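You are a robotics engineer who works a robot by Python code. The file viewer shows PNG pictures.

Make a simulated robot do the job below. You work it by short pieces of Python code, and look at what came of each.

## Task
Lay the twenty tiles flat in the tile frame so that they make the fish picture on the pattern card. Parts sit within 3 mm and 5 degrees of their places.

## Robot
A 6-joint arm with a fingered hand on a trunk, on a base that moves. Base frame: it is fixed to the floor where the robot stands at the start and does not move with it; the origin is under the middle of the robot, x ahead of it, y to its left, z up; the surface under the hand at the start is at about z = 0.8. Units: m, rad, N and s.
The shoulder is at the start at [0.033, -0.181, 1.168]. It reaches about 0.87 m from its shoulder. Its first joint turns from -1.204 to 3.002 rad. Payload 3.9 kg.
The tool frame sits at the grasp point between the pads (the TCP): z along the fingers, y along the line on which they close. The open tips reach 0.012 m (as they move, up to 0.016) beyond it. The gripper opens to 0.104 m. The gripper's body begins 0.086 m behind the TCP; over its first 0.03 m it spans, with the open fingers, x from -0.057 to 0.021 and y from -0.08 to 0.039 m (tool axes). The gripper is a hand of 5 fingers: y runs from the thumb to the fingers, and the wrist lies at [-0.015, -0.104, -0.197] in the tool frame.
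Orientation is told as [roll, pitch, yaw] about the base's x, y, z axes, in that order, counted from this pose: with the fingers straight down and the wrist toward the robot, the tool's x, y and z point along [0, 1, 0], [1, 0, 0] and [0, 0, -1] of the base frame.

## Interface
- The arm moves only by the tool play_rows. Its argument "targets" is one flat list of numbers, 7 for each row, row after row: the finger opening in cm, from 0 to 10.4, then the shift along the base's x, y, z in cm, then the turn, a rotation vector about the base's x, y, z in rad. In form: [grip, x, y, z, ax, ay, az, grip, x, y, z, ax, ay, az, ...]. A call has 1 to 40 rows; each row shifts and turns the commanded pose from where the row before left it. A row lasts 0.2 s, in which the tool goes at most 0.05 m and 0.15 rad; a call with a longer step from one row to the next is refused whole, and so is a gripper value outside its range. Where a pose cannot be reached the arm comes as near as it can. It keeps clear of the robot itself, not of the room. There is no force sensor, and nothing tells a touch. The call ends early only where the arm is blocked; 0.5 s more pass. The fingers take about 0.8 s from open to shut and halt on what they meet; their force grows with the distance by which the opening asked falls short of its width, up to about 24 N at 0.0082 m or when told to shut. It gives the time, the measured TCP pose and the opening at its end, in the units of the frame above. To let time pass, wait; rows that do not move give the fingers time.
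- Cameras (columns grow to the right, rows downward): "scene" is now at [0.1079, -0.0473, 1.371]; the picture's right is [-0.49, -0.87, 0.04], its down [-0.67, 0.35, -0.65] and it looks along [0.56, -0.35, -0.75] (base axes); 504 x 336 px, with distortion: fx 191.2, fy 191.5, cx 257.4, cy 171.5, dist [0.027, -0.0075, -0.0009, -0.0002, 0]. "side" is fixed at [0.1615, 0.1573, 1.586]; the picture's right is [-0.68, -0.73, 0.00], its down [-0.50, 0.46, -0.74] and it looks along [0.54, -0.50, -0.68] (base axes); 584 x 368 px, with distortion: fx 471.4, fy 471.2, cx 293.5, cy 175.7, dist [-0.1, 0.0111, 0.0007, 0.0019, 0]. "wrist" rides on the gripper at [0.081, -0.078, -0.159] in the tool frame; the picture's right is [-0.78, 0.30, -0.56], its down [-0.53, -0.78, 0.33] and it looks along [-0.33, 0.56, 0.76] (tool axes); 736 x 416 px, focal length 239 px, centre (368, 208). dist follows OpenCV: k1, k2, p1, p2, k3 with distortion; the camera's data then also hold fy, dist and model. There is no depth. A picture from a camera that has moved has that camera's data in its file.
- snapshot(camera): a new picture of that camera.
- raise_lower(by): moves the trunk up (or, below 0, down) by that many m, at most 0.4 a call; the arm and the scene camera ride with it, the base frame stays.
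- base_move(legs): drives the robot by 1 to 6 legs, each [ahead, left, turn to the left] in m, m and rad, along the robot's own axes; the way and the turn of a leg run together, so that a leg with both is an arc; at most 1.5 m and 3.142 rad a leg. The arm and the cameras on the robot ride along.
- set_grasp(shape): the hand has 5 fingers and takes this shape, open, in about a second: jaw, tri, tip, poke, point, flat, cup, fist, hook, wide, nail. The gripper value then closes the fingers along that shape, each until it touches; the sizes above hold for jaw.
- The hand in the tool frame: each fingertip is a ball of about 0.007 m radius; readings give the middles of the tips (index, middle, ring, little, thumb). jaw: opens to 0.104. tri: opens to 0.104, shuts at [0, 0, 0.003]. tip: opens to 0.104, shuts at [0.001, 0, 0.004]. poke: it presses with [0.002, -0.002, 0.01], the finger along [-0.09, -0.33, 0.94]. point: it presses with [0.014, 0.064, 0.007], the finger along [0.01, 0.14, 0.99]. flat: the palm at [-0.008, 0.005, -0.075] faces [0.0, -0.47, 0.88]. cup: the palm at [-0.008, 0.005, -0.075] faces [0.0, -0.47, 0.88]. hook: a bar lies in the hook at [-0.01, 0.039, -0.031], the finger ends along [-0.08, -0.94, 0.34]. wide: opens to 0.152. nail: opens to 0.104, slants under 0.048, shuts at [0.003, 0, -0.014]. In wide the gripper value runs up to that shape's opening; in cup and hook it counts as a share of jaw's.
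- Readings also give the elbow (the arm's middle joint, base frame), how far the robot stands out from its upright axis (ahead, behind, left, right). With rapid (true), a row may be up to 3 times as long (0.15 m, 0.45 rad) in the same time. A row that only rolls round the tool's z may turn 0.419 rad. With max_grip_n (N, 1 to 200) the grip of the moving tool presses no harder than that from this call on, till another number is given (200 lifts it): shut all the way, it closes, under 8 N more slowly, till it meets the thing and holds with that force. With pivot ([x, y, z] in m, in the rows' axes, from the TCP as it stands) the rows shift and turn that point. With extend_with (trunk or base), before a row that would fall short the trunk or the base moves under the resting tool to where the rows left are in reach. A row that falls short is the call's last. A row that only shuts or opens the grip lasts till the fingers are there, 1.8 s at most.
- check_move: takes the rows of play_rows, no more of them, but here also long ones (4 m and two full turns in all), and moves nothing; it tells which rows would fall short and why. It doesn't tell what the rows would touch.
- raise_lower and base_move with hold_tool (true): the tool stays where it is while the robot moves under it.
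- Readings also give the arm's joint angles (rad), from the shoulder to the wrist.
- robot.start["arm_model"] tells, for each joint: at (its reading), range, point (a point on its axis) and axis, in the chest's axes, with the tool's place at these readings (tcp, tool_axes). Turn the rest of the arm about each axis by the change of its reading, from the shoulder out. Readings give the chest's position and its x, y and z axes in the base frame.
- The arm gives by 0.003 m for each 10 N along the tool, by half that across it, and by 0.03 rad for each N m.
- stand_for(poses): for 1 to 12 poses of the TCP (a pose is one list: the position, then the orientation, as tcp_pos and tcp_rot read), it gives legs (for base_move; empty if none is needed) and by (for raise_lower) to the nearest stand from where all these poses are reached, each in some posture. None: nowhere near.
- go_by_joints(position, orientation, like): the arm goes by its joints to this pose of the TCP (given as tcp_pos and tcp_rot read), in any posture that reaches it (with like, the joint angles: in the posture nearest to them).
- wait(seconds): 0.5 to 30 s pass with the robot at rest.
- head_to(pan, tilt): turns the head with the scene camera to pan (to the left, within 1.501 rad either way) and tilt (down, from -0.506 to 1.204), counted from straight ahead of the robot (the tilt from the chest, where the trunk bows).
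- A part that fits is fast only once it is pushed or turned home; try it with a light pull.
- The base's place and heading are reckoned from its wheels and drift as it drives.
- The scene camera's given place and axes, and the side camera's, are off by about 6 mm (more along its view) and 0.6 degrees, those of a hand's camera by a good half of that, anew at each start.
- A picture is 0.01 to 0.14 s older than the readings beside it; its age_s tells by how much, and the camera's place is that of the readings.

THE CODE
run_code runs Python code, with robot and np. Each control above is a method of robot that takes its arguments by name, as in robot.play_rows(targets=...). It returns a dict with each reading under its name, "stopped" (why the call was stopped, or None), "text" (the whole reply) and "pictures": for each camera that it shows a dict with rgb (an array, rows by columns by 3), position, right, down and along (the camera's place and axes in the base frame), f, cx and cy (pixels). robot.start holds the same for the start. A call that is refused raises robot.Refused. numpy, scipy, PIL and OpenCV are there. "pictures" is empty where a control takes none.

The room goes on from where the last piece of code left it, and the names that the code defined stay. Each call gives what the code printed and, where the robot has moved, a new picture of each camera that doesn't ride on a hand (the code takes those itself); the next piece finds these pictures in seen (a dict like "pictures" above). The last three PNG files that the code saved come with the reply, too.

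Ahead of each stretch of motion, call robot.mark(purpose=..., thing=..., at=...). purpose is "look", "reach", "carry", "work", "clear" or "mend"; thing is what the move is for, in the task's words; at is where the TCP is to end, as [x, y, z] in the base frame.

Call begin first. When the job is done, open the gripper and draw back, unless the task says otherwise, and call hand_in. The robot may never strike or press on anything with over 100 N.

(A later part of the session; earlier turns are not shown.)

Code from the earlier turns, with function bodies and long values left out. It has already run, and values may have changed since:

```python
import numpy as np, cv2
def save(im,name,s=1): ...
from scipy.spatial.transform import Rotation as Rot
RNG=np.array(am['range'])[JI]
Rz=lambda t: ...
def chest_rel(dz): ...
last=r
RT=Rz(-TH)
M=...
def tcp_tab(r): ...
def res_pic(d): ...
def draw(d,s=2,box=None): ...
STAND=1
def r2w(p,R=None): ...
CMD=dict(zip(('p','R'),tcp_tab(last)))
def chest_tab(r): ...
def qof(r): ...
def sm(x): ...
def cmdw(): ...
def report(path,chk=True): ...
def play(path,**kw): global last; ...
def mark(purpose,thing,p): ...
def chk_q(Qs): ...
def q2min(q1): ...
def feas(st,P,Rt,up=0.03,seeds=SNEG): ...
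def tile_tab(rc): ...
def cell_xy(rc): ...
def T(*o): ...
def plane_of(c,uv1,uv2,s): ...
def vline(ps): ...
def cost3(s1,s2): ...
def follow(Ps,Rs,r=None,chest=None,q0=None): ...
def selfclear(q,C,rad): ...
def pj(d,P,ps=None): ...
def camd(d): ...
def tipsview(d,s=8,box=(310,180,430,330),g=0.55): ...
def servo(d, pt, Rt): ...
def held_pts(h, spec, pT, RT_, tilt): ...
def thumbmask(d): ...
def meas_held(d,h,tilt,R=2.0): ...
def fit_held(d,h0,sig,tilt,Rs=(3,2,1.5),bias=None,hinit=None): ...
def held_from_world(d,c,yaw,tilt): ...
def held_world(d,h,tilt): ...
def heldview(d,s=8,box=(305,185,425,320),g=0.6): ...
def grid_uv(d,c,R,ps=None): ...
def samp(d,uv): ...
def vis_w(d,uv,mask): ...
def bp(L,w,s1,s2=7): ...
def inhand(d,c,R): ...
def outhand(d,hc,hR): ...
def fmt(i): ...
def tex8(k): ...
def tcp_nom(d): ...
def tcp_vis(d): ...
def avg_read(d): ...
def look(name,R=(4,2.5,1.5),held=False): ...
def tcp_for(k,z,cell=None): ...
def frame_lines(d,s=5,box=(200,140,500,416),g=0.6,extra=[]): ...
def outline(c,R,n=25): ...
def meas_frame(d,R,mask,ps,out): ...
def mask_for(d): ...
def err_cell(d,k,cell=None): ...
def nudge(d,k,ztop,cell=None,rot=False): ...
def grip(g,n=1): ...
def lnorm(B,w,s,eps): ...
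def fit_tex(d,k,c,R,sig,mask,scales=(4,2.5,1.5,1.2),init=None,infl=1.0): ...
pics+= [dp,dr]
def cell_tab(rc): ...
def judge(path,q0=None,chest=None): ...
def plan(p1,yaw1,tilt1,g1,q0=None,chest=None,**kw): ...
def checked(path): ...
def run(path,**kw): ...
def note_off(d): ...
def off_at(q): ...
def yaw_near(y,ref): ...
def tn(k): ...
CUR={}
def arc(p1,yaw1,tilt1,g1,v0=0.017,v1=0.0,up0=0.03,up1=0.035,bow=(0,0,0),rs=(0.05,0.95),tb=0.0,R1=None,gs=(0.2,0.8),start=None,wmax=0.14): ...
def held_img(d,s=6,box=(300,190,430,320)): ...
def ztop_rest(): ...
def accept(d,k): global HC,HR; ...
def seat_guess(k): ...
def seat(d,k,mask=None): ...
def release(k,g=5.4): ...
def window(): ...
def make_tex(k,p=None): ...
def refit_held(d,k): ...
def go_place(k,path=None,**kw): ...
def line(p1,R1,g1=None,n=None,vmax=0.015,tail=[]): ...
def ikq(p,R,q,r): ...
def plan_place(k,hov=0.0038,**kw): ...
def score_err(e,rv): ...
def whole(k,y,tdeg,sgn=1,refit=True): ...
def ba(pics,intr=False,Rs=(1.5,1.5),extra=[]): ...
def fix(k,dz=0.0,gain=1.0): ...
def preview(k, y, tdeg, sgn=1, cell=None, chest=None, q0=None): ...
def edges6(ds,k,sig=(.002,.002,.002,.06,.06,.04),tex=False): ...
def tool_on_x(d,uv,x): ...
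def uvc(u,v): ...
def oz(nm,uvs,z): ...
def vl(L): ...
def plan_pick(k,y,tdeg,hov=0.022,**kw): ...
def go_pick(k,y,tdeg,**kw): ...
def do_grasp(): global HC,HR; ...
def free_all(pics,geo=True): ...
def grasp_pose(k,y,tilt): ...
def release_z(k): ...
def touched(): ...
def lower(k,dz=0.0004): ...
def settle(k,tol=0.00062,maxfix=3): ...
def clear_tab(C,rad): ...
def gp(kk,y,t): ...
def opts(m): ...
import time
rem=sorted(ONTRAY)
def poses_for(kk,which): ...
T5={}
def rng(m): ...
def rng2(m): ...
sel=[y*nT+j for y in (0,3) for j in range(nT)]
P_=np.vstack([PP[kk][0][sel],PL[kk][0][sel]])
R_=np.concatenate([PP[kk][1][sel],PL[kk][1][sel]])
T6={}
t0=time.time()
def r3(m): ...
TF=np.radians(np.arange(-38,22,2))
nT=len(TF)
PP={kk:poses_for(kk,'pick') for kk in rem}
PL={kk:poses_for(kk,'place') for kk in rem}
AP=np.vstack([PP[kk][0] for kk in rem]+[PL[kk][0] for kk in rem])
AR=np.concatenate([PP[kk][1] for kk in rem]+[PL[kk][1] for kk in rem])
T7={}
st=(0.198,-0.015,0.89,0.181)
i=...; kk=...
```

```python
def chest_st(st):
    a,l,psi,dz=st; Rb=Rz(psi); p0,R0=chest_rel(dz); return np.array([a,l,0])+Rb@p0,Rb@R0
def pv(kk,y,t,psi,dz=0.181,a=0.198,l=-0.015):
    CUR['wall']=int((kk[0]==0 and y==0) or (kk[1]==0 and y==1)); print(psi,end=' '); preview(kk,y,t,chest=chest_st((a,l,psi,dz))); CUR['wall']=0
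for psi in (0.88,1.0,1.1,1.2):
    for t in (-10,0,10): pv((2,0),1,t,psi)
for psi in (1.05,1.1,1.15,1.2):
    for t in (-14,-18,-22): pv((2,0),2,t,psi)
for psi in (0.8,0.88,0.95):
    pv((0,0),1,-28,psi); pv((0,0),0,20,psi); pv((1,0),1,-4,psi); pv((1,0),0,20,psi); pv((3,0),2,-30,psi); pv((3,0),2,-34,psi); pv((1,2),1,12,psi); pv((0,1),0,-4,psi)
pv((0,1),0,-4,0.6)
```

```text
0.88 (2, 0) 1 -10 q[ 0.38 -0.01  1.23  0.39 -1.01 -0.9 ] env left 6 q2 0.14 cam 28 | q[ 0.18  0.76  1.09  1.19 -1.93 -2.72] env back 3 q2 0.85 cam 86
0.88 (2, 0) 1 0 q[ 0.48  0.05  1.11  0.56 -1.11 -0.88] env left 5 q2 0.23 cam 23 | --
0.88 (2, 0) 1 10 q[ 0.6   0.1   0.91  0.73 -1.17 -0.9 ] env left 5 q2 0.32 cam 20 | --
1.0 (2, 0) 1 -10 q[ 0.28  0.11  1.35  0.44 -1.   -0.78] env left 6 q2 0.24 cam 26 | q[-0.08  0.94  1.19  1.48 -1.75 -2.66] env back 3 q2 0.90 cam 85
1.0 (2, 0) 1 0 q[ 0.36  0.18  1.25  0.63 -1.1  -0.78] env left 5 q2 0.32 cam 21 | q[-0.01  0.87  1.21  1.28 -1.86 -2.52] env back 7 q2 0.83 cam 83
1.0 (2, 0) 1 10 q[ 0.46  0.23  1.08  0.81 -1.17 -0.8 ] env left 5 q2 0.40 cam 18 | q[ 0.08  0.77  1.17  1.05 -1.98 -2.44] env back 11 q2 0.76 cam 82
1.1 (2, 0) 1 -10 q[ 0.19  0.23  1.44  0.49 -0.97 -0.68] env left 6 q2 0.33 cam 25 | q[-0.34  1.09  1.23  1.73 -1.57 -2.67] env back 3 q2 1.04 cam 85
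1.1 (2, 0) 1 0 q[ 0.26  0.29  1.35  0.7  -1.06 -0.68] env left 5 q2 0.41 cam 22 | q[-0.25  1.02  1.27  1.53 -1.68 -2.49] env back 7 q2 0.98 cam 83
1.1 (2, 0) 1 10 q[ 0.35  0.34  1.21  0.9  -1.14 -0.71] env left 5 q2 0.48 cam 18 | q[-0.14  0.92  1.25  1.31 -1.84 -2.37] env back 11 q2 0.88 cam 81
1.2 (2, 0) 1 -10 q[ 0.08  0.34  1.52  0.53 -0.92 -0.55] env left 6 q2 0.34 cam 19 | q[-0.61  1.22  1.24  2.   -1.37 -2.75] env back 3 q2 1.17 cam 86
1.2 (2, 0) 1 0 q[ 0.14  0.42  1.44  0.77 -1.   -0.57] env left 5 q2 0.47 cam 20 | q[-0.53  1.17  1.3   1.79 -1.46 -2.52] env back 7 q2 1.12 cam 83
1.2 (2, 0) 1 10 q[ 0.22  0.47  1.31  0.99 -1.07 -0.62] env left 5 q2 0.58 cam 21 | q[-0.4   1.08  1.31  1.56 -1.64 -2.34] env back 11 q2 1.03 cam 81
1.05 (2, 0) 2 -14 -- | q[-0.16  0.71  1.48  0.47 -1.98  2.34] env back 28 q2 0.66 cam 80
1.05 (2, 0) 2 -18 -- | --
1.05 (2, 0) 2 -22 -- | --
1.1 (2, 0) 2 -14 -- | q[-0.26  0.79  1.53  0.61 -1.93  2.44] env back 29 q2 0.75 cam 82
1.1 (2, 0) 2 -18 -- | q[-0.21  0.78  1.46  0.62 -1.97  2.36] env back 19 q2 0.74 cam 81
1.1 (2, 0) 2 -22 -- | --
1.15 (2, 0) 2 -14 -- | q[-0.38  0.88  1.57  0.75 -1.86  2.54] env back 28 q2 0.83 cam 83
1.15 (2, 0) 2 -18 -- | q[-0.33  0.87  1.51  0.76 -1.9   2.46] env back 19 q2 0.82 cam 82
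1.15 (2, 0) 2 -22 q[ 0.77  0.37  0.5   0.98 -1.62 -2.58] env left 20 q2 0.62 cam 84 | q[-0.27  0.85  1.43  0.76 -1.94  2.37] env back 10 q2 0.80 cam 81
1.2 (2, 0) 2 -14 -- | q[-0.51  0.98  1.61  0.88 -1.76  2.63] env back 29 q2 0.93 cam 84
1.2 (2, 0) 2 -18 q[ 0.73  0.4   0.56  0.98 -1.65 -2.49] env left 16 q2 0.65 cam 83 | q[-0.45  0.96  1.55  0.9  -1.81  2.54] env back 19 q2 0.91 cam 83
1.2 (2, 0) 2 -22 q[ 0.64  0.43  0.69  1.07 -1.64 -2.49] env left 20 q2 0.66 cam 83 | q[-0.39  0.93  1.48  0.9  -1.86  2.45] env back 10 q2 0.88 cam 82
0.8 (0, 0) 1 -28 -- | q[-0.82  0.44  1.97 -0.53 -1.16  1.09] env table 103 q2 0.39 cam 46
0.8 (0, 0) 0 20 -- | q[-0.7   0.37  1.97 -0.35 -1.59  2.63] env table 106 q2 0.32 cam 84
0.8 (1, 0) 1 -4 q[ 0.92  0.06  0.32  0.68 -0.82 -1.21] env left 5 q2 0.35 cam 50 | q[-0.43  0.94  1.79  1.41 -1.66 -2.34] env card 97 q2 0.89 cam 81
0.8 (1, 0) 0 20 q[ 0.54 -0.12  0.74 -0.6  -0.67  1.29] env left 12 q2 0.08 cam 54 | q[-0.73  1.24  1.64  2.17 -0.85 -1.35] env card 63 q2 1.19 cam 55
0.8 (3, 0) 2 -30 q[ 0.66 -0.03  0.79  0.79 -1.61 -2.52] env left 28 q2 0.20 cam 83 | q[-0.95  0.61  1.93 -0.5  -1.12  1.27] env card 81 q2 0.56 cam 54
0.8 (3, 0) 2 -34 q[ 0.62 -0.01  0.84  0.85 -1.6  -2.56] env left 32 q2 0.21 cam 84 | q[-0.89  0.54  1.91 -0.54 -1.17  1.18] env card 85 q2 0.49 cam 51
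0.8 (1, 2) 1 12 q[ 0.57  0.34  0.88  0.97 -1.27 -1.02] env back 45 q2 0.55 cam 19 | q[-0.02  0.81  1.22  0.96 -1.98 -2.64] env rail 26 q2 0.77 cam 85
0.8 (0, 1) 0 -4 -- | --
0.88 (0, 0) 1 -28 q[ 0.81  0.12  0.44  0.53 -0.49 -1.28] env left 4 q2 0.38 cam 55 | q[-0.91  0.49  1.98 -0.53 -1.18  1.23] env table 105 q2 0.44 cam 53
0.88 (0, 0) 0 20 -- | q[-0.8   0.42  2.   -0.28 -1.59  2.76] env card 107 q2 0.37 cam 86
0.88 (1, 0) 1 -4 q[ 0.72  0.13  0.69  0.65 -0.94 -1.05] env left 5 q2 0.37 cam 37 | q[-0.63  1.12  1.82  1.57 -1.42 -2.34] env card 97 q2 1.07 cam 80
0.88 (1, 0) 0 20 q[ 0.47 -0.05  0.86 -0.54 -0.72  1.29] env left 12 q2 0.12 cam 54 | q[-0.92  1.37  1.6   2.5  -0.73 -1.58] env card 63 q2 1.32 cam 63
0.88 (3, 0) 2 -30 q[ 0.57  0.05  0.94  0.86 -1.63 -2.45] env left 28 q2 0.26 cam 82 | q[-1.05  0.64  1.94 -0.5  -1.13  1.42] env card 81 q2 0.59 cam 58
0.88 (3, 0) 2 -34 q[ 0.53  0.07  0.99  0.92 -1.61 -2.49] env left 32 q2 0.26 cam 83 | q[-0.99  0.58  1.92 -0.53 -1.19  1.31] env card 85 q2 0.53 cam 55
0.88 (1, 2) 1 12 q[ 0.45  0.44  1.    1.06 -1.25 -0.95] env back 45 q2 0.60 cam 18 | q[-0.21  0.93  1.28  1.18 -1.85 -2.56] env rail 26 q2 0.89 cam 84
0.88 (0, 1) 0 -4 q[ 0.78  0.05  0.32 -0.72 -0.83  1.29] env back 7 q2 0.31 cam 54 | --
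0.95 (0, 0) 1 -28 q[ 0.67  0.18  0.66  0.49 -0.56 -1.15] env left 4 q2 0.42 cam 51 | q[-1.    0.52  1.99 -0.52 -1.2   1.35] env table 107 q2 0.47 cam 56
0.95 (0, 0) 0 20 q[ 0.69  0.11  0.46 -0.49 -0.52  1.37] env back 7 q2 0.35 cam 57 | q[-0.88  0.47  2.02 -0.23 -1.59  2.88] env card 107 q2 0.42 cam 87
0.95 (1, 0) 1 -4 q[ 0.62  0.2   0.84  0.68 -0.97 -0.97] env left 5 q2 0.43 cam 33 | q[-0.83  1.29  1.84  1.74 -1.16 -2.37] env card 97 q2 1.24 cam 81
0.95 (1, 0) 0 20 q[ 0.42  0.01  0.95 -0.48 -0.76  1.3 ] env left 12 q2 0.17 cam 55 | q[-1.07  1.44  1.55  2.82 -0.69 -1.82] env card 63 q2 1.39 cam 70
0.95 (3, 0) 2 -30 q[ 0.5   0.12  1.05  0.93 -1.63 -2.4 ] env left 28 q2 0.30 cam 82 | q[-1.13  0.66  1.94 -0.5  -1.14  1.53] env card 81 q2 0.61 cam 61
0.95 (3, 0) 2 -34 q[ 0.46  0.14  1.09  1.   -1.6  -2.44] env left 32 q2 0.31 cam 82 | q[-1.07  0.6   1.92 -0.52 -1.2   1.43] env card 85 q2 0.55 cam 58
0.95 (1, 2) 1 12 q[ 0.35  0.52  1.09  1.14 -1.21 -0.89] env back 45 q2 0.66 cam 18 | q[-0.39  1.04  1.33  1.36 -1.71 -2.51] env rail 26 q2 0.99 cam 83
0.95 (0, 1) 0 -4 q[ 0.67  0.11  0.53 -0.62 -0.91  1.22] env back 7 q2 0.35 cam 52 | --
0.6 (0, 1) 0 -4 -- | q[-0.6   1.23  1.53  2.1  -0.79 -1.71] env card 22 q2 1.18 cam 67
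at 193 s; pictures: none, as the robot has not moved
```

```python
def base_now():
    x,y,h=last['robot x, y, heading']; c=r2w(RT@np.array([x,y,0])); cR=chest_tab(last)[1]
    return c,np.arctan2(cR[1,0],cR[0,0])
def turn(dpsi,**kw):
    global last,STAND
    p0,R0=tcp_tab(last); h0=base_now()[1]
    r=robot.base_move(legs=[[0,0,float(dpsi)]],**kw); last=r; p1,R1=tcp_tab(r)
    M['stand'][STAND+1]=M['stand'][STAND].copy(); STAND+=1
    dh=0 if kw.get('hold_tool') else base_now()[1]-h0; D=Rz(dh)
    CMD['p']=p1+D@(CMD['p']-p0); Rn=D@CMD['R']; print('ride check mrad',(Rot.from_matrix(R1@(D@R0).T).as_rotvec()*1e3).round(1)); CMD['R']=Rn; CMD['yaw']=CMD['yaw']+dh
    print('t',r['time'],'stopped',r['stopped'],'base',base_now(),'q',qof(r),'chest z',r['chest position'][2]); return r
def back_rot(p,R,dpsi):
    c=base_now()[0]; D=Rz(-dpsi); return c+D@(p-c),D@R
PSI2=0.865
for t in (-8,-4,0,4): pv((3,3),1,t,PSI2); pv((1,1),1,t,PSI2)
for t in (-4,-8,-12): pv((1,0),1,t,PSI2)
for t in (-24,-28,-32): pv((0,0),1,t,PSI2); pv((3,0),2,t,PSI2)
for t in (10,12,14): pv((1,2),1,t,PSI2)
k=(3,3); CUR.update(wall=0,sgn=1); tilt=np.radians(-2); dpsi=PSI2-base_now()[1]; print(base_now(),dpsi)
pg,Rg=grasp_pose(k,1,tilt); p,R=back_rot(pg+[0,0,0.034],Rg,dpsi); print(pg,p)
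path=plan(p,np.pi/2+M['tile'][k][2]-dpsi,tilt,5.8,R1=R,up1=0.012); checked(path)
```

```text
0.865 (3, 3) 1 -8 q[-0.35  0.32  1.99  0.58 -1.   -0.67] env hose 123 q2 0.27 cam 24 | q[-0.4   1.03  1.61  1.55 -1.6  -2.5 ] env rail 67 q2 0.98 cam 83
0.865 (1, 1) 1 -8 q[ 0.42  0.21  1.15  0.61 -1.03 -0.93] env left 81 q2 0.36 cam 28 | q[-0.27  0.89  1.65  1.43 -1.72 -2.39] env back 105 q2 0.84 cam 81
0.865 (3, 3) 1 -4 q[-0.33  0.37  1.97  0.67 -1.02 -0.64] env hose 128 q2 0.32 cam 23 | q[-0.37  0.98  1.62  1.47 -1.66 -2.43] env rail 80 q2 0.94 cam 82
0.865 (1, 1) 1 -4 q[ 0.47  0.22  1.08  0.68 -1.07 -0.94] env left 81 q2 0.40 cam 26 | q[-0.23  0.84  1.65  1.35 -1.8  -2.34] env back 107 q2 0.80 cam 81
0.865 (3, 3) 1 0 q[-0.31  0.41  1.95  0.76 -1.05 -0.62] env hose 133 q2 0.36 cam 22 | q[-0.33  0.94  1.63  1.39 -1.74 -2.37] env rail 91 q2 0.89 cam 81
0.865 (1, 1) 1 0 q[ 0.52  0.24  1.01  0.74 -1.1  -0.95] env back 81 q2 0.43 cam 25 | q[-0.2   0.79  1.65  1.26 -1.87 -2.29] env back 109 q2 0.75 cam 80
0.865 (3, 3) 1 4 q[-0.28  0.45  1.92  0.85 -1.07 -0.61] env hose 139 q2 0.40 cam 21 | q[-0.29  0.89  1.63  1.3  -1.82 -2.32] env rail 93 q2 0.84 cam 80
0.865 (1, 1) 1 4 q[ 0.58  0.26  0.91  0.8  -1.13 -0.97] env back 74 q2 0.47 cam 24 | q[-0.16  0.74  1.64  1.18 -1.95 -2.25] env back 110 q2 0.69 cam 79
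0.865 (1, 0) 1 -4 q[ 0.74  0.12  0.65  0.65 -0.93 -1.06] env left 5 q2 0.36 cam 38 | q[-0.59  1.08  1.81  1.54 -1.47 -2.33] env card 97 q2 1.03 cam 80
0.865 (1, 0) 1 -8 q[ 0.67  0.1   0.77  0.57 -0.91 -1.03] env left 5 q2 0.33 cam 38 | q[-0.63  1.14  1.8   1.63 -1.38 -2.42] env card 85 q2 1.09 cam 82
0.865 (1, 0) 1 -12 q[ 0.61  0.08  0.86  0.5  -0.88 -1.01] env left 5 q2 0.30 cam 39 | q[-0.68  1.18  1.78  1.72 -1.3  -2.51] env card 74 q2 1.13 cam 83
0.865 (0, 0) 1 -24 -- | q[-0.95  0.54  2.   -0.49 -1.13  1.3 ] env table 111 q2 0.49 cam 55
0.865 (3, 0) 2 -24 q[ 0.65  0.    0.82  0.76 -1.65 -2.42] env left 22 q2 0.23 cam 82 | q[-1.12  0.74  1.95 -0.47 -1.04  1.57] env card 75 q2 0.69 cam 62
0.865 (0, 0) 1 -28 q[ 0.88  0.11  0.32  0.58 -0.45 -1.35] env left 4 q2 0.39 cam 57 | q[-0.9   0.48  1.98 -0.53 -1.18  1.2 ] env table 104 q2 0.43 cam 52
0.865 (3, 0) 2 -28 q[ 0.61  0.02  0.89  0.82 -1.64 -2.45] env left 26 q2 0.24 cam 82 | q[-1.06  0.67  1.94 -0.48 -1.1   1.45] env card 79 q2 0.62 cam 59
0.865 (0, 0) 1 -32 q[ 0.77  0.09  0.49  0.44 -0.44 -1.24] env left 4 q2 0.34 cam 54 | q[-0.85  0.42  1.96 -0.58 -1.23  1.12] env table 97 q2 0.37 cam 48
0.865 (3, 0) 2 -32 q[ 0.57  0.04  0.94  0.88 -1.62 -2.49] env left 30 q2 0.25 cam 83 | q[-1.    0.6   1.93 -0.51 -1.16  1.34] env card 83 q2 0.55 cam 56
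0.865 (1, 2) 1 10 q[ 0.44  0.41  1.04  1.02 -1.24 -0.95] env back 53 q2 0.58 cam 18 | q[-0.19  0.93  1.27  1.18 -1.86 -2.59] env rail 19 q2 0.88 cam 84
0.865 (1, 2) 1 12 q[ 0.47  0.42  0.98  1.04 -1.26 -0.96] env back 45 q2 0.59 cam 18 | q[-0.17  0.91  1.27  1.14 -1.88 -2.57] env rail 26 q2 0.86 cam 84
0.865 (1, 2) 1 14 q[ 0.51  0.42  0.92  1.06 -1.28 -0.98] env back 38 q2 0.61 cam 17 | q[-0.16  0.89  1.27  1.09 -1.9  -2.55] env rail 33 q2 0.84 cam 84
(array([ 0.19904506, -0.01568068,  0.        ]), np.float64(0.5947704561400726)) 0.27022954385992737
[0.61383244 0.07194863 0.8243963 ] [ 0.62217253 -0.04196006  0.8583963 ]
plan {'bow': (0, 0, 0), 'rs': (0.03, 0.97), 'tb': 0} bad 0 rows 13 {'back': 233, 'left': 354, 'hose': 211, 'rail': 202, 'card': 31, 'table': 106, 'q2': 407, 'cam': 2} qend [-0.32  0.46  2.06  0.72 -1.09 -0.53]
at 193 s; pictures: scene, side
```

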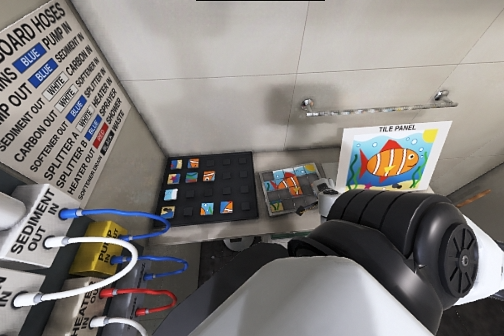

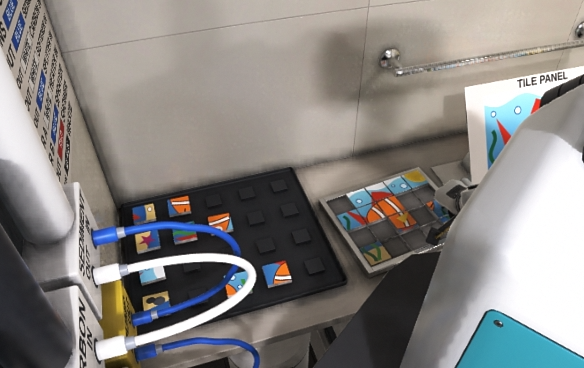

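```python
PSI2=0.885; dpsi=PSI2-base_now()[1]
pg,Rg=grasp_pose(k,1,tilt); p,R=back_rot(pg+[0.001,-0.001,0.031],Rg,dpsi)
path=plan(p,np.pi/2+M['tile'][k][2]-dpsi,tilt,5.8,R1=R,up1=0.012); CUR.update(k=k,y=1,tilt=tilt)
mark('reach',tn(k),pg); run(path); r=turn(dpsi); print(r['text'][:300])
d=look('hov33',R=(7,5,3,2,1.5)); save(draw(d,2),'b.png')
print('to grasp mm',((pg-tcp_vis(d)[0])*1e3).round(1))
```

```text
plan {'bow': (0, 0, 0), 'rs': (0.03, 0.97), 'tb': 0} bad 0 rows 13 {'back': 232, 'left': 364, 'hose': 219, 'rail': 202, 'card': 31, 'table': 106, 'q2': 438, 'cam': 2} qend [-0.35  0.49  2.06  0.73 -1.05 -0.51]
t 196.1 stopped None read-cmd mm [0.  1.1 3.6] mrad [-1. -1. -1.] grip 0.0573 tips [[-0.3, 36.1, 3.9], [0.3, -36.1, 3.3]] chest z 1.3502
ride check mrad [0.1 2.  0.9]
t 197.3 stopped None base (array([ 0.19966975, -0.01417743,  0.        ]), np.float64(0.8850518426874592)) q [-0.356  0.489  2.086  0.717 -1.059 -0.487] chest z 1.35
time: 197.3
tcp_pos: [0.5888, -0.1927, 0.8588]
tcp_rot: [-0.034, -0.019, 1.105]
grip_width: 0.0573
shape: tip
fingertips: [[-0.0003, 0.0361, 0.0039], [-0.0092, -0.0038, -0.0476], [-0.0251, -0.0067, -0.0545], [-0.0356, -0.0082, -0.0618], [0.0003, -0.0361, 0.0033]]
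joint angles: [-0.356, 0.489, 0.0, 2
hov33 n 159 res 0.049 noise [-0.9 -0.5 -0.7  0.2 -0.8 -0.5] vis-cmd [-1.1  0.1  3.1] [-2.5  0.7  0.2]
to grasp mm [ -0.5  -0.5 -33.9]
at 197 s; pictures: scene, side, b.png
```

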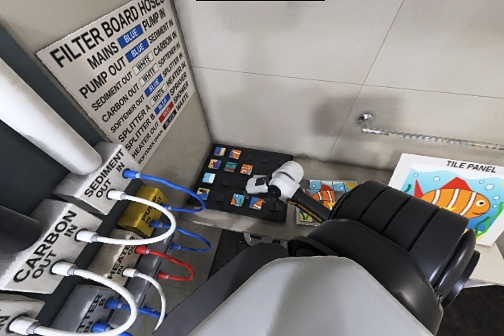

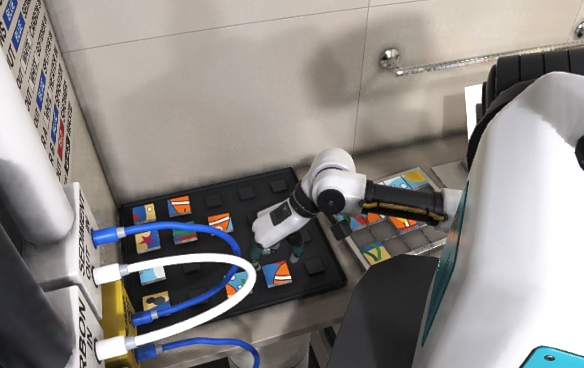

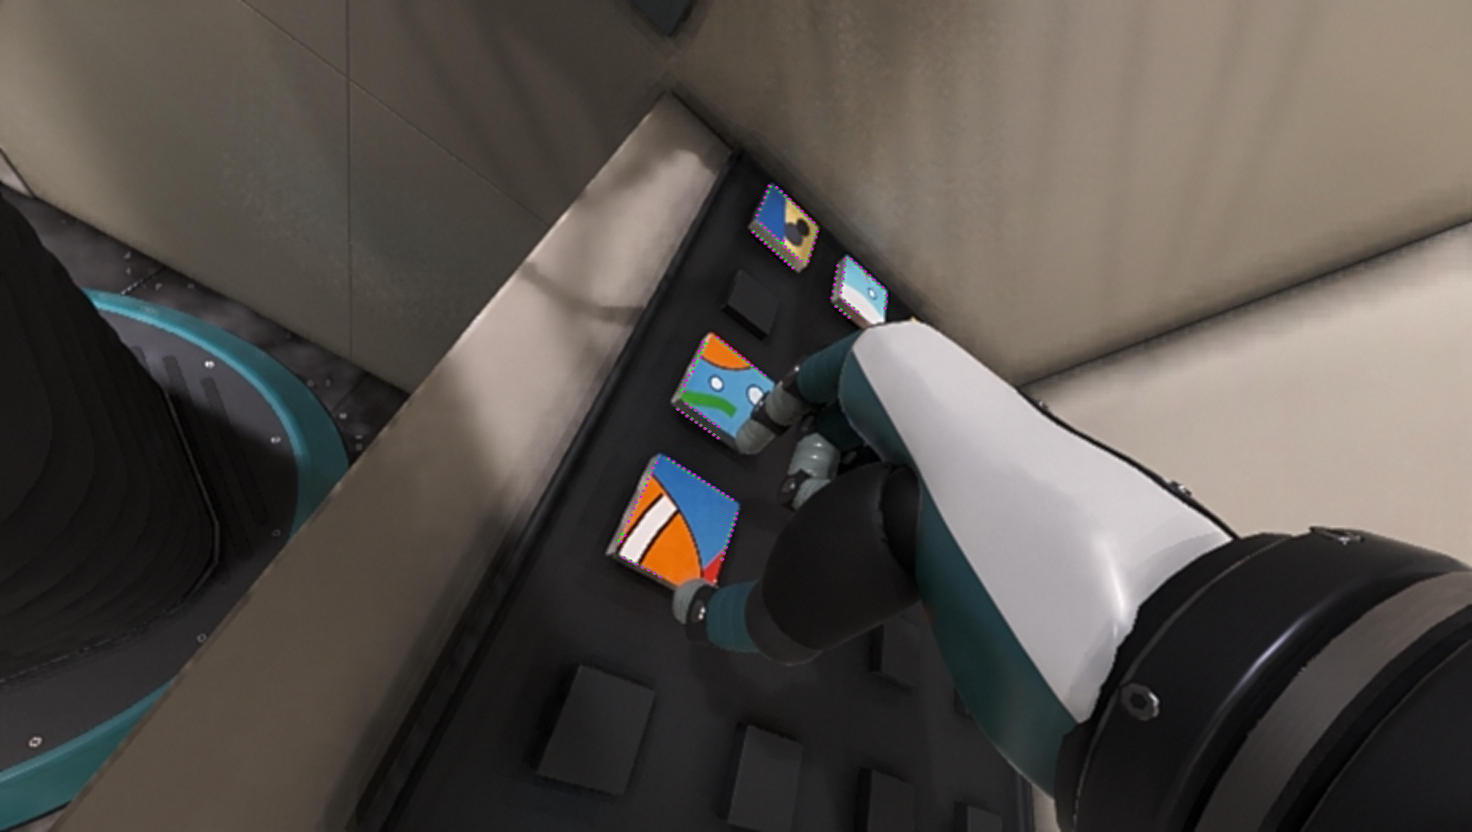

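```python
pics.append(d); CUR['hov']=d; sd=ba(window(),Rs=(1.5,)); note_off(d)
dg=do_grasp(); d=go_place(k); print('big',CUR['big'],release_z(k)); save(held_img(d),'a.png'); save(draw(d,2),'b.png')
```

```text
geo [ 47.63 824.4    8.16   0.38] ext [ 3.9 -0.7 -0.5 -0.2  0.4  4.9] frame [ 687.11 -228.92  106.17   51.11   -0.79   11.47  817.91  815.96] zp [0.821] stand [-0.  -0.5 -1. ]
t 199.9 stopped None read-cmd mm [-1.6 -0.3  4.7] mrad [-2.  2. -0.] grip 0.0432 tips [[0.4, 28.4, 4.2], [-0.2, -30.7, 2.7]] chest z 1.351
grip33 n 139 res 0.051 noise [-1.1  0.1  3.2 -0.6  0.9  0.2] vis-cmd [-2.6  0.7  4.3] [-4.   1.9  2.7]
grip fit x [ 0.   0.4  0.1 -0.7 -4.2 -6.4] sd [0.1 0.1 0.2 3.8 3.1 2.9] vis 0.73 ncc 0.969 HC [-1.6 -0.2  0.7] sep 59.1 tips under top [3.  2.6]
plan {'bow': (0, 0, 0), 'rs': (0.03, 0.97), 'tb': 0} bad 0 rows 17 {'back': 98, 'left': 240, 'hose': 132, 'rail': 80, 'card': 104, 'table': 159, 'q2': 393, 'cam': 18} qend [-0.38  1.03  1.63  1.5  -1.68 -2.39]
t 204.1 stopped None read-cmd mm [-1.6 -0.3  3.6] mrad [3. 3. 1.] grip 0.0429 tips [[0.4, 28.4, 4.2], [-0.2, -30.7, 2.7]] chest z 1.3516
over21 n 514 res 0.113 noise [-2.2 -1.8  4.6  0.7  2.  -0.2] vis-cmd [-0.3  1.4  2.9] [0.5 0.8 5.3]
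 held x [ 0.3  0.   0.  -3.9  4.1  4.9] sd [ 0.1  0.1  0.2  4.9 10.8  5. ] vis 0.73 ncc 0.965
tile-cell (up,left) mm [1.84 0.49] top over rim 17.69 rot mrad [-2.9  5.2 10.2]
big False (np.float64(0.8320092938217771), array([0.81545807, 0.8209526 ]))
at 204 s; pictures: scene, side, a.png, b.png
```

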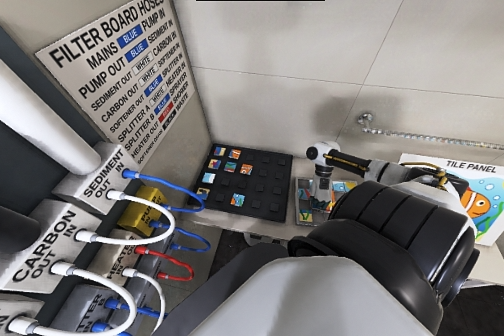

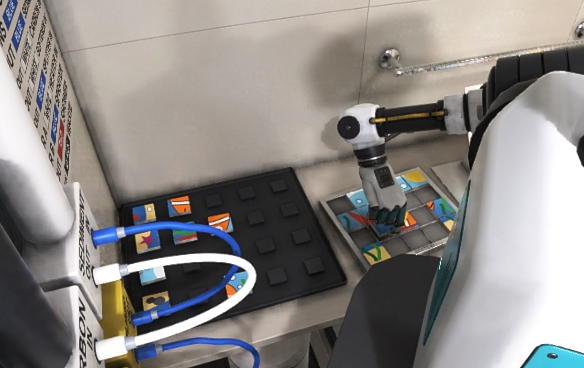

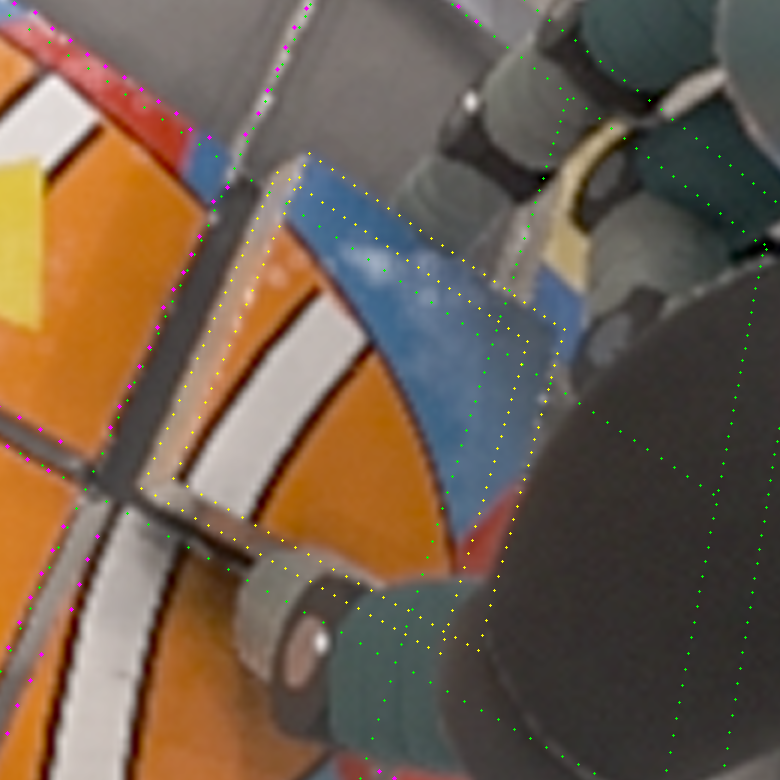

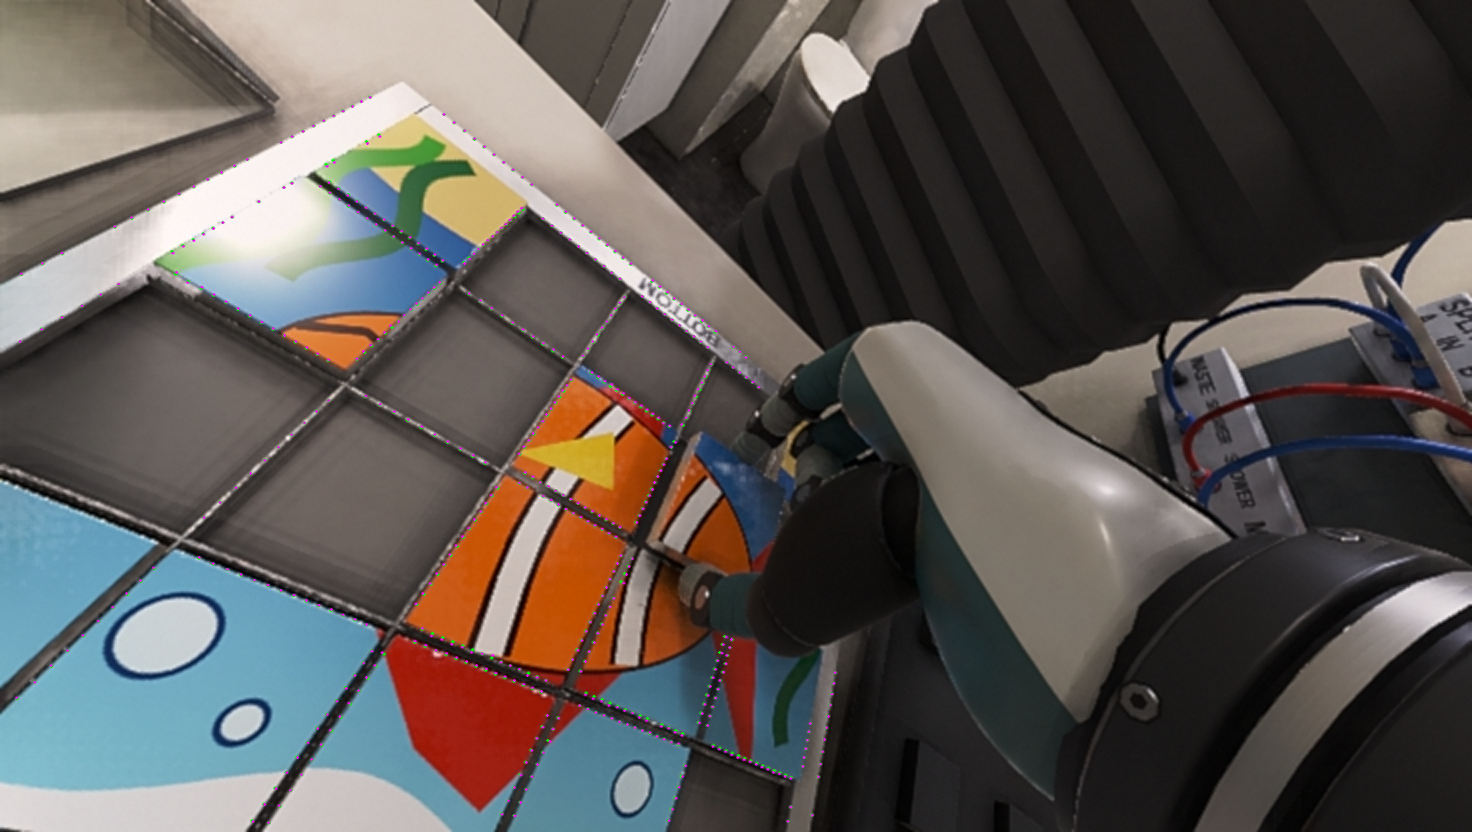

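```python
sd=ba(window(),Rs=(1.5,)); print(d['noise']*1e3,np.median(np.abs(res_pic(d)))); accept(d,k); err_cell(d,k)
s=settle(k); print('score',s); save(held_img(CUR['at'],8),'a.png')
if s<0.00065: d=release(k)
```

```text
geo [ 47.62 824.41   8.17   0.39] ext [ 3.9 -0.8 -0.3 -0.1  0.4  4.8] frame [ 687.08 -228.95  105.98   51.12   -0.76   11.45  817.9   815.96] zp [0.8209] stand [ 0.2 -0.7  2.2]
[-1.55657028 -1.02158884  1.52263878 -0.15418879  0.70170682 -0.07348775] 0.10228362404553984
 held x [ 0.4  0.   0.  -4.6  7.4  6.2] sd [ 0.1  0.1  0.2  5.  10.6  4.9] vis 0.73 ncc 0.965
tile-cell (up,left) mm [1.88 0.44] top over rim 17.79 rot mrad [-2.5  9.3 11.8]
t 205.2 stopped None read-cmd mm [-1.4  0.   4.2] mrad [2. 3. 1.] grip 0.0429 tips [[0.4, 28.4, 4.2], [-0.2, -30.7, 2.7]] chest z 1.3516
at21 n 500 res 0.094 noise [-0.8 -1.7  1.   0.5  0.7  0. ] vis-cmd [-1.1  0.6  3.3] [1.2 0.6 2.1]
 held x [ 0.4  0.   0.  -4.2  6.3  5.8] sd [ 0.1  0.1  0.2  5.3 10.7  4.9] vis 0.73 ncc 0.964
tile-cell (up,left) mm [0.13 0.46] top over rim 14.73 rot mrad [-2.2  7.2  2.4]
score 0.0004562617166885098
t 206.5 stopped None read-cmd mm [-1.9 -0.1  3.9] mrad [2. 1. 1.] grip 0.0545 tips [[1.2, 34.0, 3.9], [-0.5, -35.3, 3.0]] chest z 1.3517
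rel21 n 494 res 0.092 noise [-0.6 -1.4  1.1  0.2  1.1 -0.7] vis-cmd [-1.5  0.5  3.1] [ 1.6 -0.7  2.2]
 seat (3, 3) flat [-0.1 -0.   0.   0.2 -0.   0.1] sd [0.1 0.1 0.1 1.  1.  2.7] vis 0.74 ncc 0.963
 seat (3, 3) free [ 0.5 -0.6  1.1  7.8 28.8 11.4] sd [ 0.3  0.2  0.5  7.1 14.   6. ] vis 0.74 ncc 0.965
 edges [ 0.03 -0.35]
at 207 s; pictures: scene, side, a.png
```

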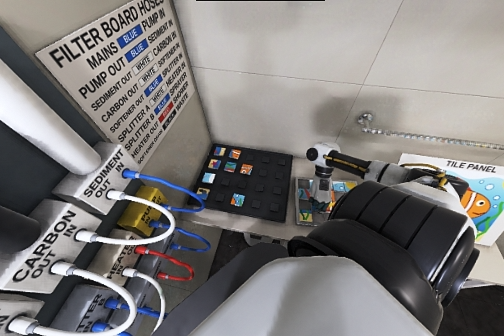

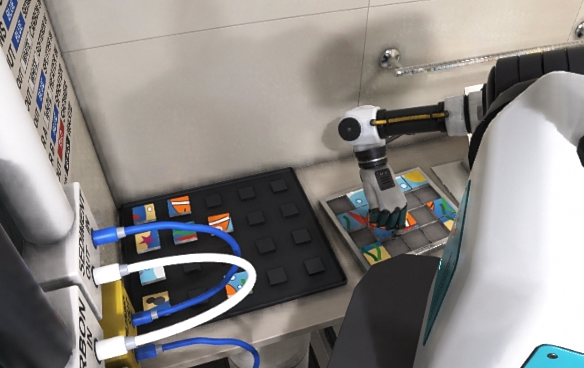

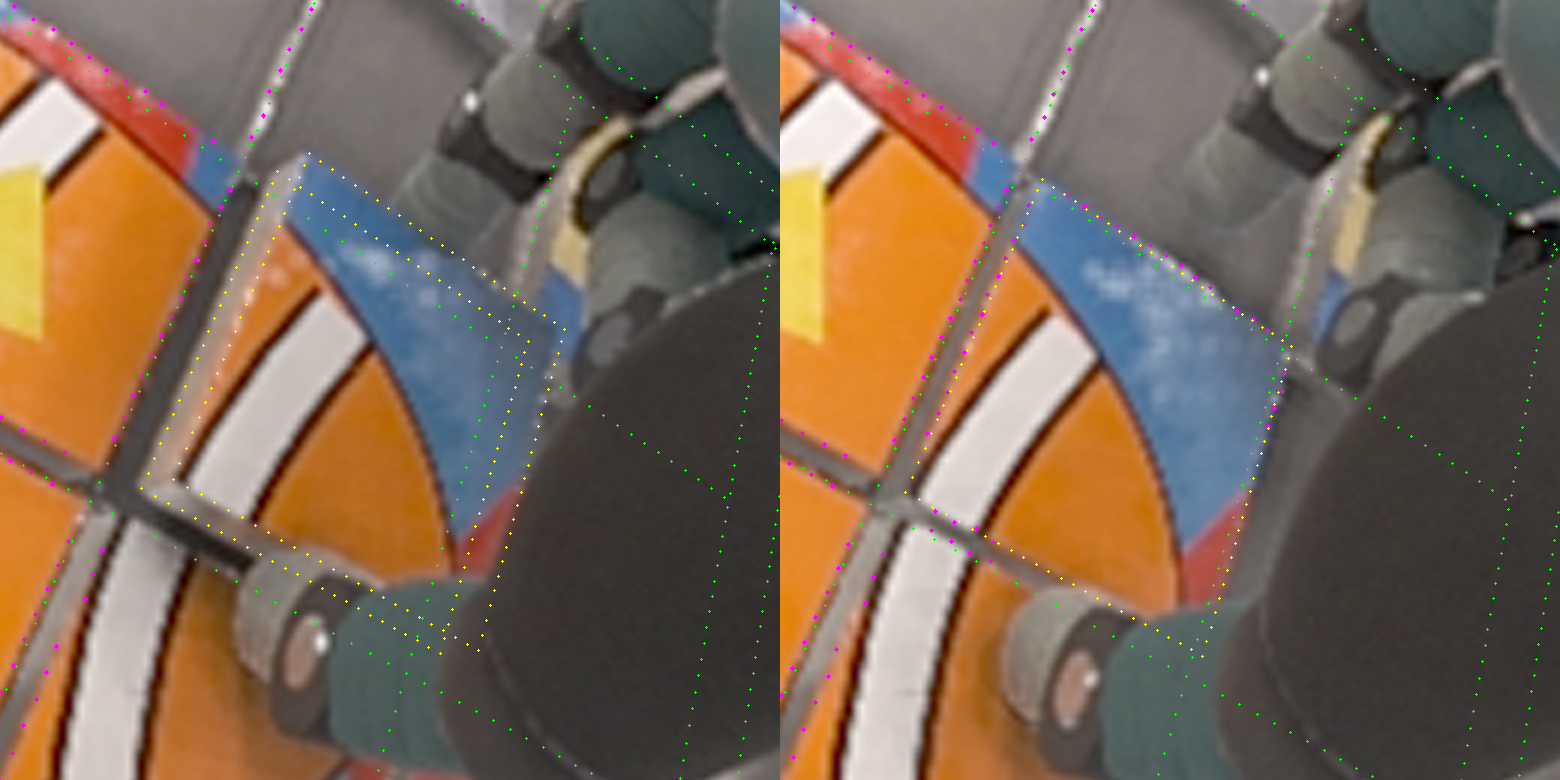

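```python
CUR.update(wall=0); k=(1,1); d=whole(k,1,-4); 
for kk in [(3,3),(3,1),(0,3),(0,2)]: edges6(window(),kk)
```

```text
plan {'bow': (0, 0, 0), 'rs': (0.03, 0.97), 'tb': 0} bad 0 rows 17 {'back': 64, 'left': 81, 'hose': 136, 'rail': 77, 'card': 103, 'table': 176, 'q2': 424, 'cam': 17} qend [ 0.45  0.26  1.18  0.67 -1.12 -0.87]
t 211.1 stopped None read-cmd mm [ 0.4 -2.   2.9] mrad [0. 3. 2.] grip 0.0577 tips [[-0.6, 34.8, 4.4], [-0.3, -37.3, 3.4]] chest z 1.3517
hov11 n 336 res 0.059 noise [-1.8  2.3  1.5 -1.7  2.2 -0.4] vis-cmd [-2.5 -0.   2.6] [-2.8  5.6  4.1]
to grasp mm [  0.5   1.1 -22.2]
geo [ 47.6  824.56   8.23   0.38] ext [ 3.5 -0.9  0.1 -0.1  0.4  4.9] frame [ 687.04 -228.85  105.7    51.12   -0.78   11.43  818.02  816.12] zp [0.8211] stand [-0.2 -0.9  4.5]
t 213.4 stopped None read-cmd mm [-0.8 -1.1  3.1] mrad [-0.  0. -2.] grip 0.0417 tips [[0.0, 26.9, 4.0], [-0.1, -30.9, 3.3]] chest z 1.3517
grip11 n 269 res 0.06 noise [-1.2  2.1 -1.7  0.   0.   0. ] vis-cmd [-1.5 -1.7  2.9] [-2.8  2.5 -3. ]
grip fit x [-0.  -0.9 -0.  -0.4 -0.7  4.2] sd [0.1 0.1 0.2 3.8 3.4 3.5] vis 0.74 ncc 0.917 HC [-0.6 -1.3  0.1] sep 57.8 tips under top [3.4 3.8]
plan {'bow': (0, 0, 0), 'rs': (0.03, 0.97), 'tb': 0} bad 0 rows 17 {'back': 72, 'left': 79, 'hose': 134, 'rail': 103, 'card': 147, 'table': 170, 'q2': 424, 'cam': 19} qend [-0.29  0.93  1.67  1.45 -1.74 -2.31]
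t 218.4 stopped None read-cmd mm [-3.1 -0.4  3.3] mrad [ 1. -1.  3.] grip 0.0413 tips [[0.1, 27.9, 4.1], [-0.1, -30.9, 3.3]] chest z 1.3506
over20 n 514 res 0.103 noise [-0.1 -0.4 -2.5  0.9 -0.3  0.6] vis-cmd [-1.4 -1.5  3.7] [ 1.  -2.4  0.3]
 held x [ 0.2 -0.2 -0.1  6.1 -5.9 -7.9] sd [ 0.2  0.1  0.2  7.8 11.   5.8] vis 0.74 ncc 0.853
tile-cell (up,left) mm [-0.86 -2.91] top over rim 19.85 rot mrad [ 6.2 -9.  -7.6]
t 219.4 stopped None read-cmd mm [-0.8 -0.7  4.2] mrad [ 1. -1.  1.] grip 0.0413 tips [[0.1, 27.9, 4.1], [-1.1, -30.3, 3.2]] chest z 1.3506
at20 n 516 res 0.107 noise [ 0.4 -0.  -3.1 -0.1  0.6 -0.5] vis-cmd [-1.1 -0.6  3.1] [ 1.2 -2.5 -0.2]
 held x [  0.1   0.4  -0.    9.4 -12.5  13.5] sd [ 0.2  0.1  0.2  8.4 11.5  6.3] vis 0.73 ncc 0.827
tile-cell (up,left) mm [0.46 1.45] top over rim 15.48 rot mrad [  9.  -15.9  13.3]
Traceback (most recent call last):
  File "code103", line 1, in <module>
    CUR.update(wall=0); k=(1,1); d=whole(k,1,-4);
                                   ~~~~~^^^^^^^^
  File "code62", line 28, in whole
    s=settle(k); save(held_img(CUR['at'],8),'a.png'); assert s<0.00065,'not centred'
  File "code78", line 24, in settle
    assert not touched(),'a fingertip touches'
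           ^^^^^^^^^^^^^
AssertionError: a fingertip touches
at 219 s; pictures: scene, side, b.png
```

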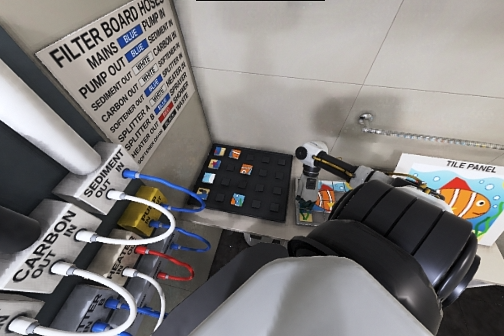

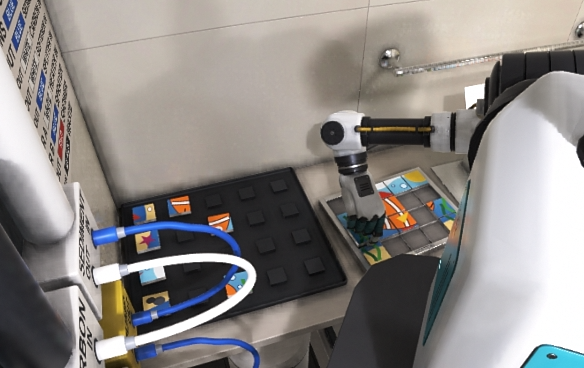

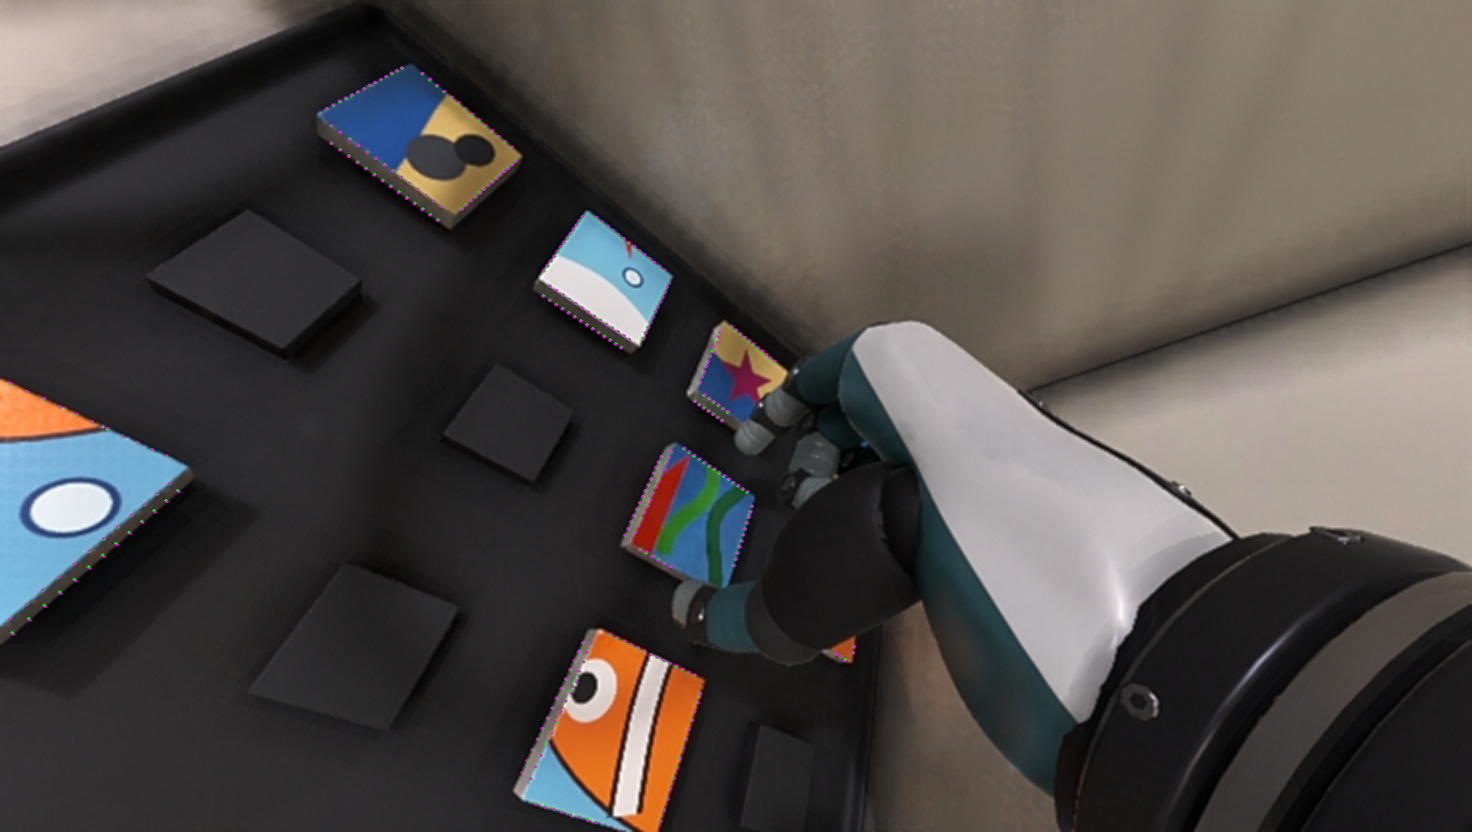

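```python
d0=CUR['over']; d=CUR['at']; dg=CUR['dg']
def held_img0(d,H,s=6): return frame_lines(d,s,(300,190,430,320),extra=[outline(*outhand(d,*H))])
save(np.hstack([held_img0(dg,CUR['H0']),held_img0(d0,CUR['H0']),held_img0(d,CUR['H0'])]),'a.png')
save(held_img(d,10),'b.png')
```

```text
at 219 s; pictures: b.png
```

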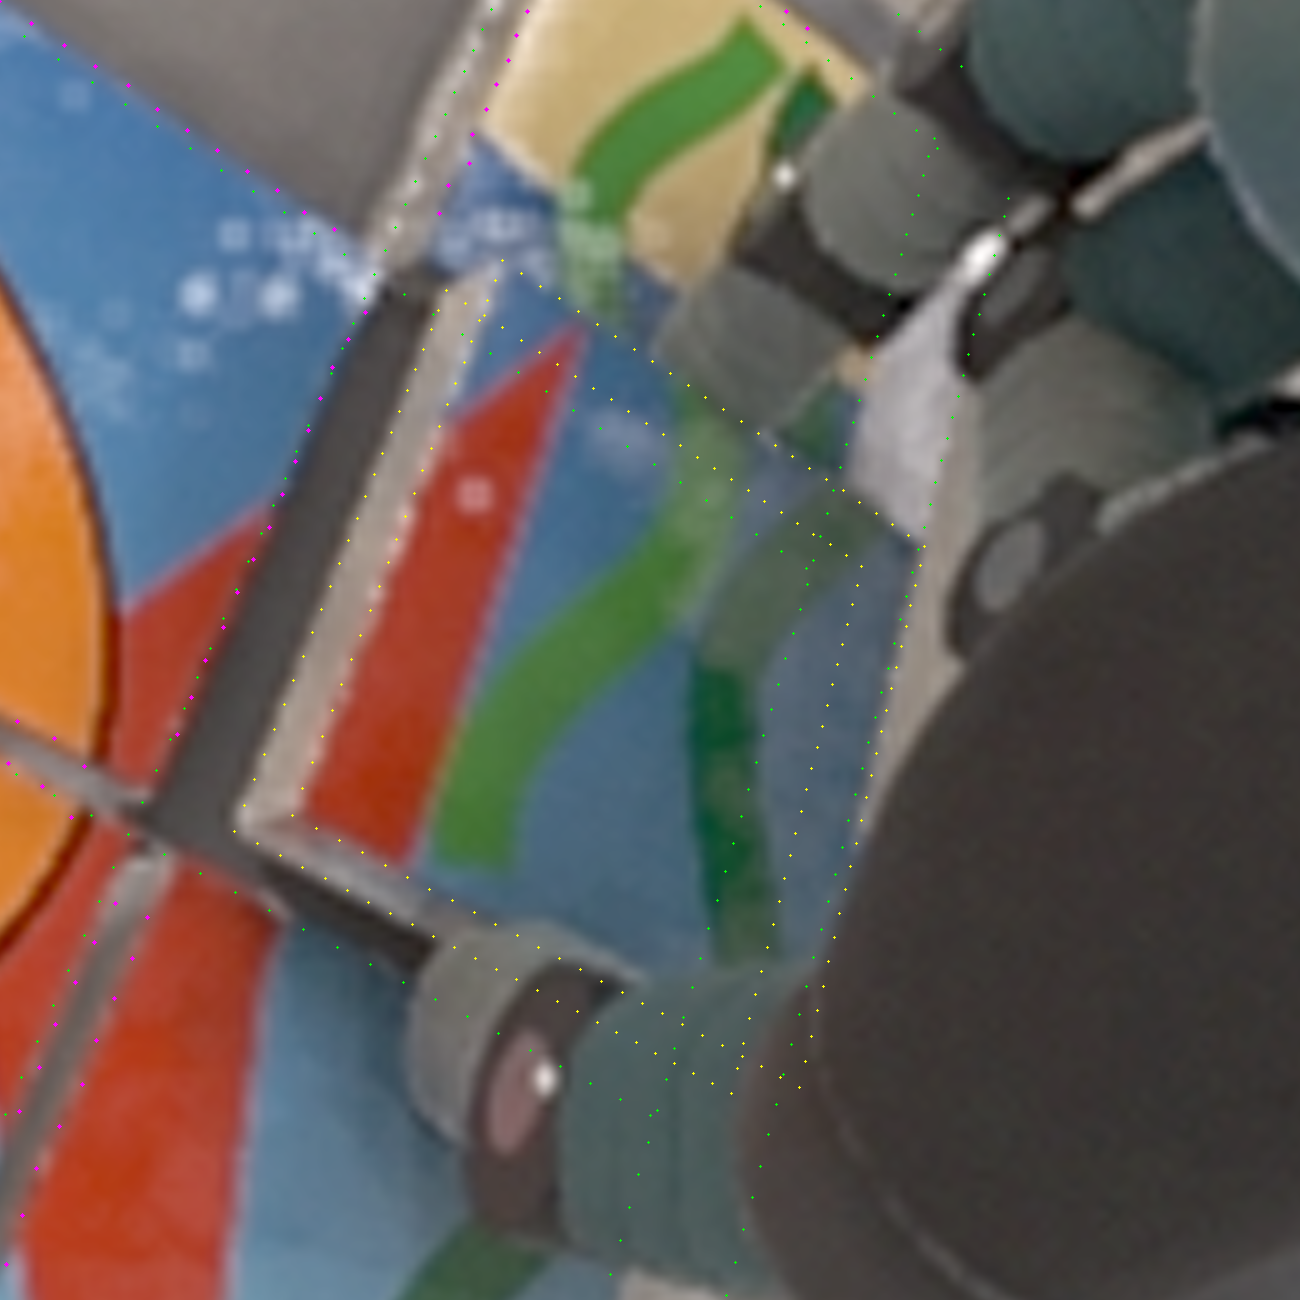

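```python
def cr(d,s=8,box=(315,205,405,315)): return cv2.resize(d['rgb'][box[1]:box[3],box[0]:box[2]],None,fx=s,fy=s,interpolation=cv2.INTER_CUBIC)
A,B=cr(d0),cr(d); save(np.hstack([A,B]),'a.png'); save(np.clip(128+2*(A.astype(int)-B),0,255).astype(np.uint8),'b.png')
for dd in (dg,d0,d):
    out=[]
    for sig in ([.001,.001,.0002,.02,.02,.02],[.001,.001,.0001,.005,.005,.03]):
        c,R,i=fit_tex(dd,k,*outhand(dd,*CUR['H0']),sig,thumbmask(dd),scales=(2.5,1.5,1.2)); hc,hr=inhand(dd,c,R)
        print(dd['name'],((hc-CUR['H0'][0])*1e3).round(2),(Rot.from_matrix(hr@CUR['H0'][1].T).as_rotvec()*1e3).round(1),i['ncc'])
```

```text
grip11 [-0.02 -0.02  0.04] [ 5.4 -2.9  0.7] 0.918
grip11 [-0.   -0.01  0.01] [ 0.6 -0.9 -0.2] 0.917
over20 [ 0.24 -0.15  0.04] [ 7.  -5.7  7.3] 0.853
over20 [ 0.27 -0.16 -0.01] [ 1.2 -1.5  5.3] 0.852
at20 [-0.37 -0.17  0.05] [ 12.3  -8.  -14.5] 0.827
at20 [-0.35 -0.13  0.02] [ -0.3  -1.4 -19.3] 0.825
at 219 s; pictures: a.png, b.png
```

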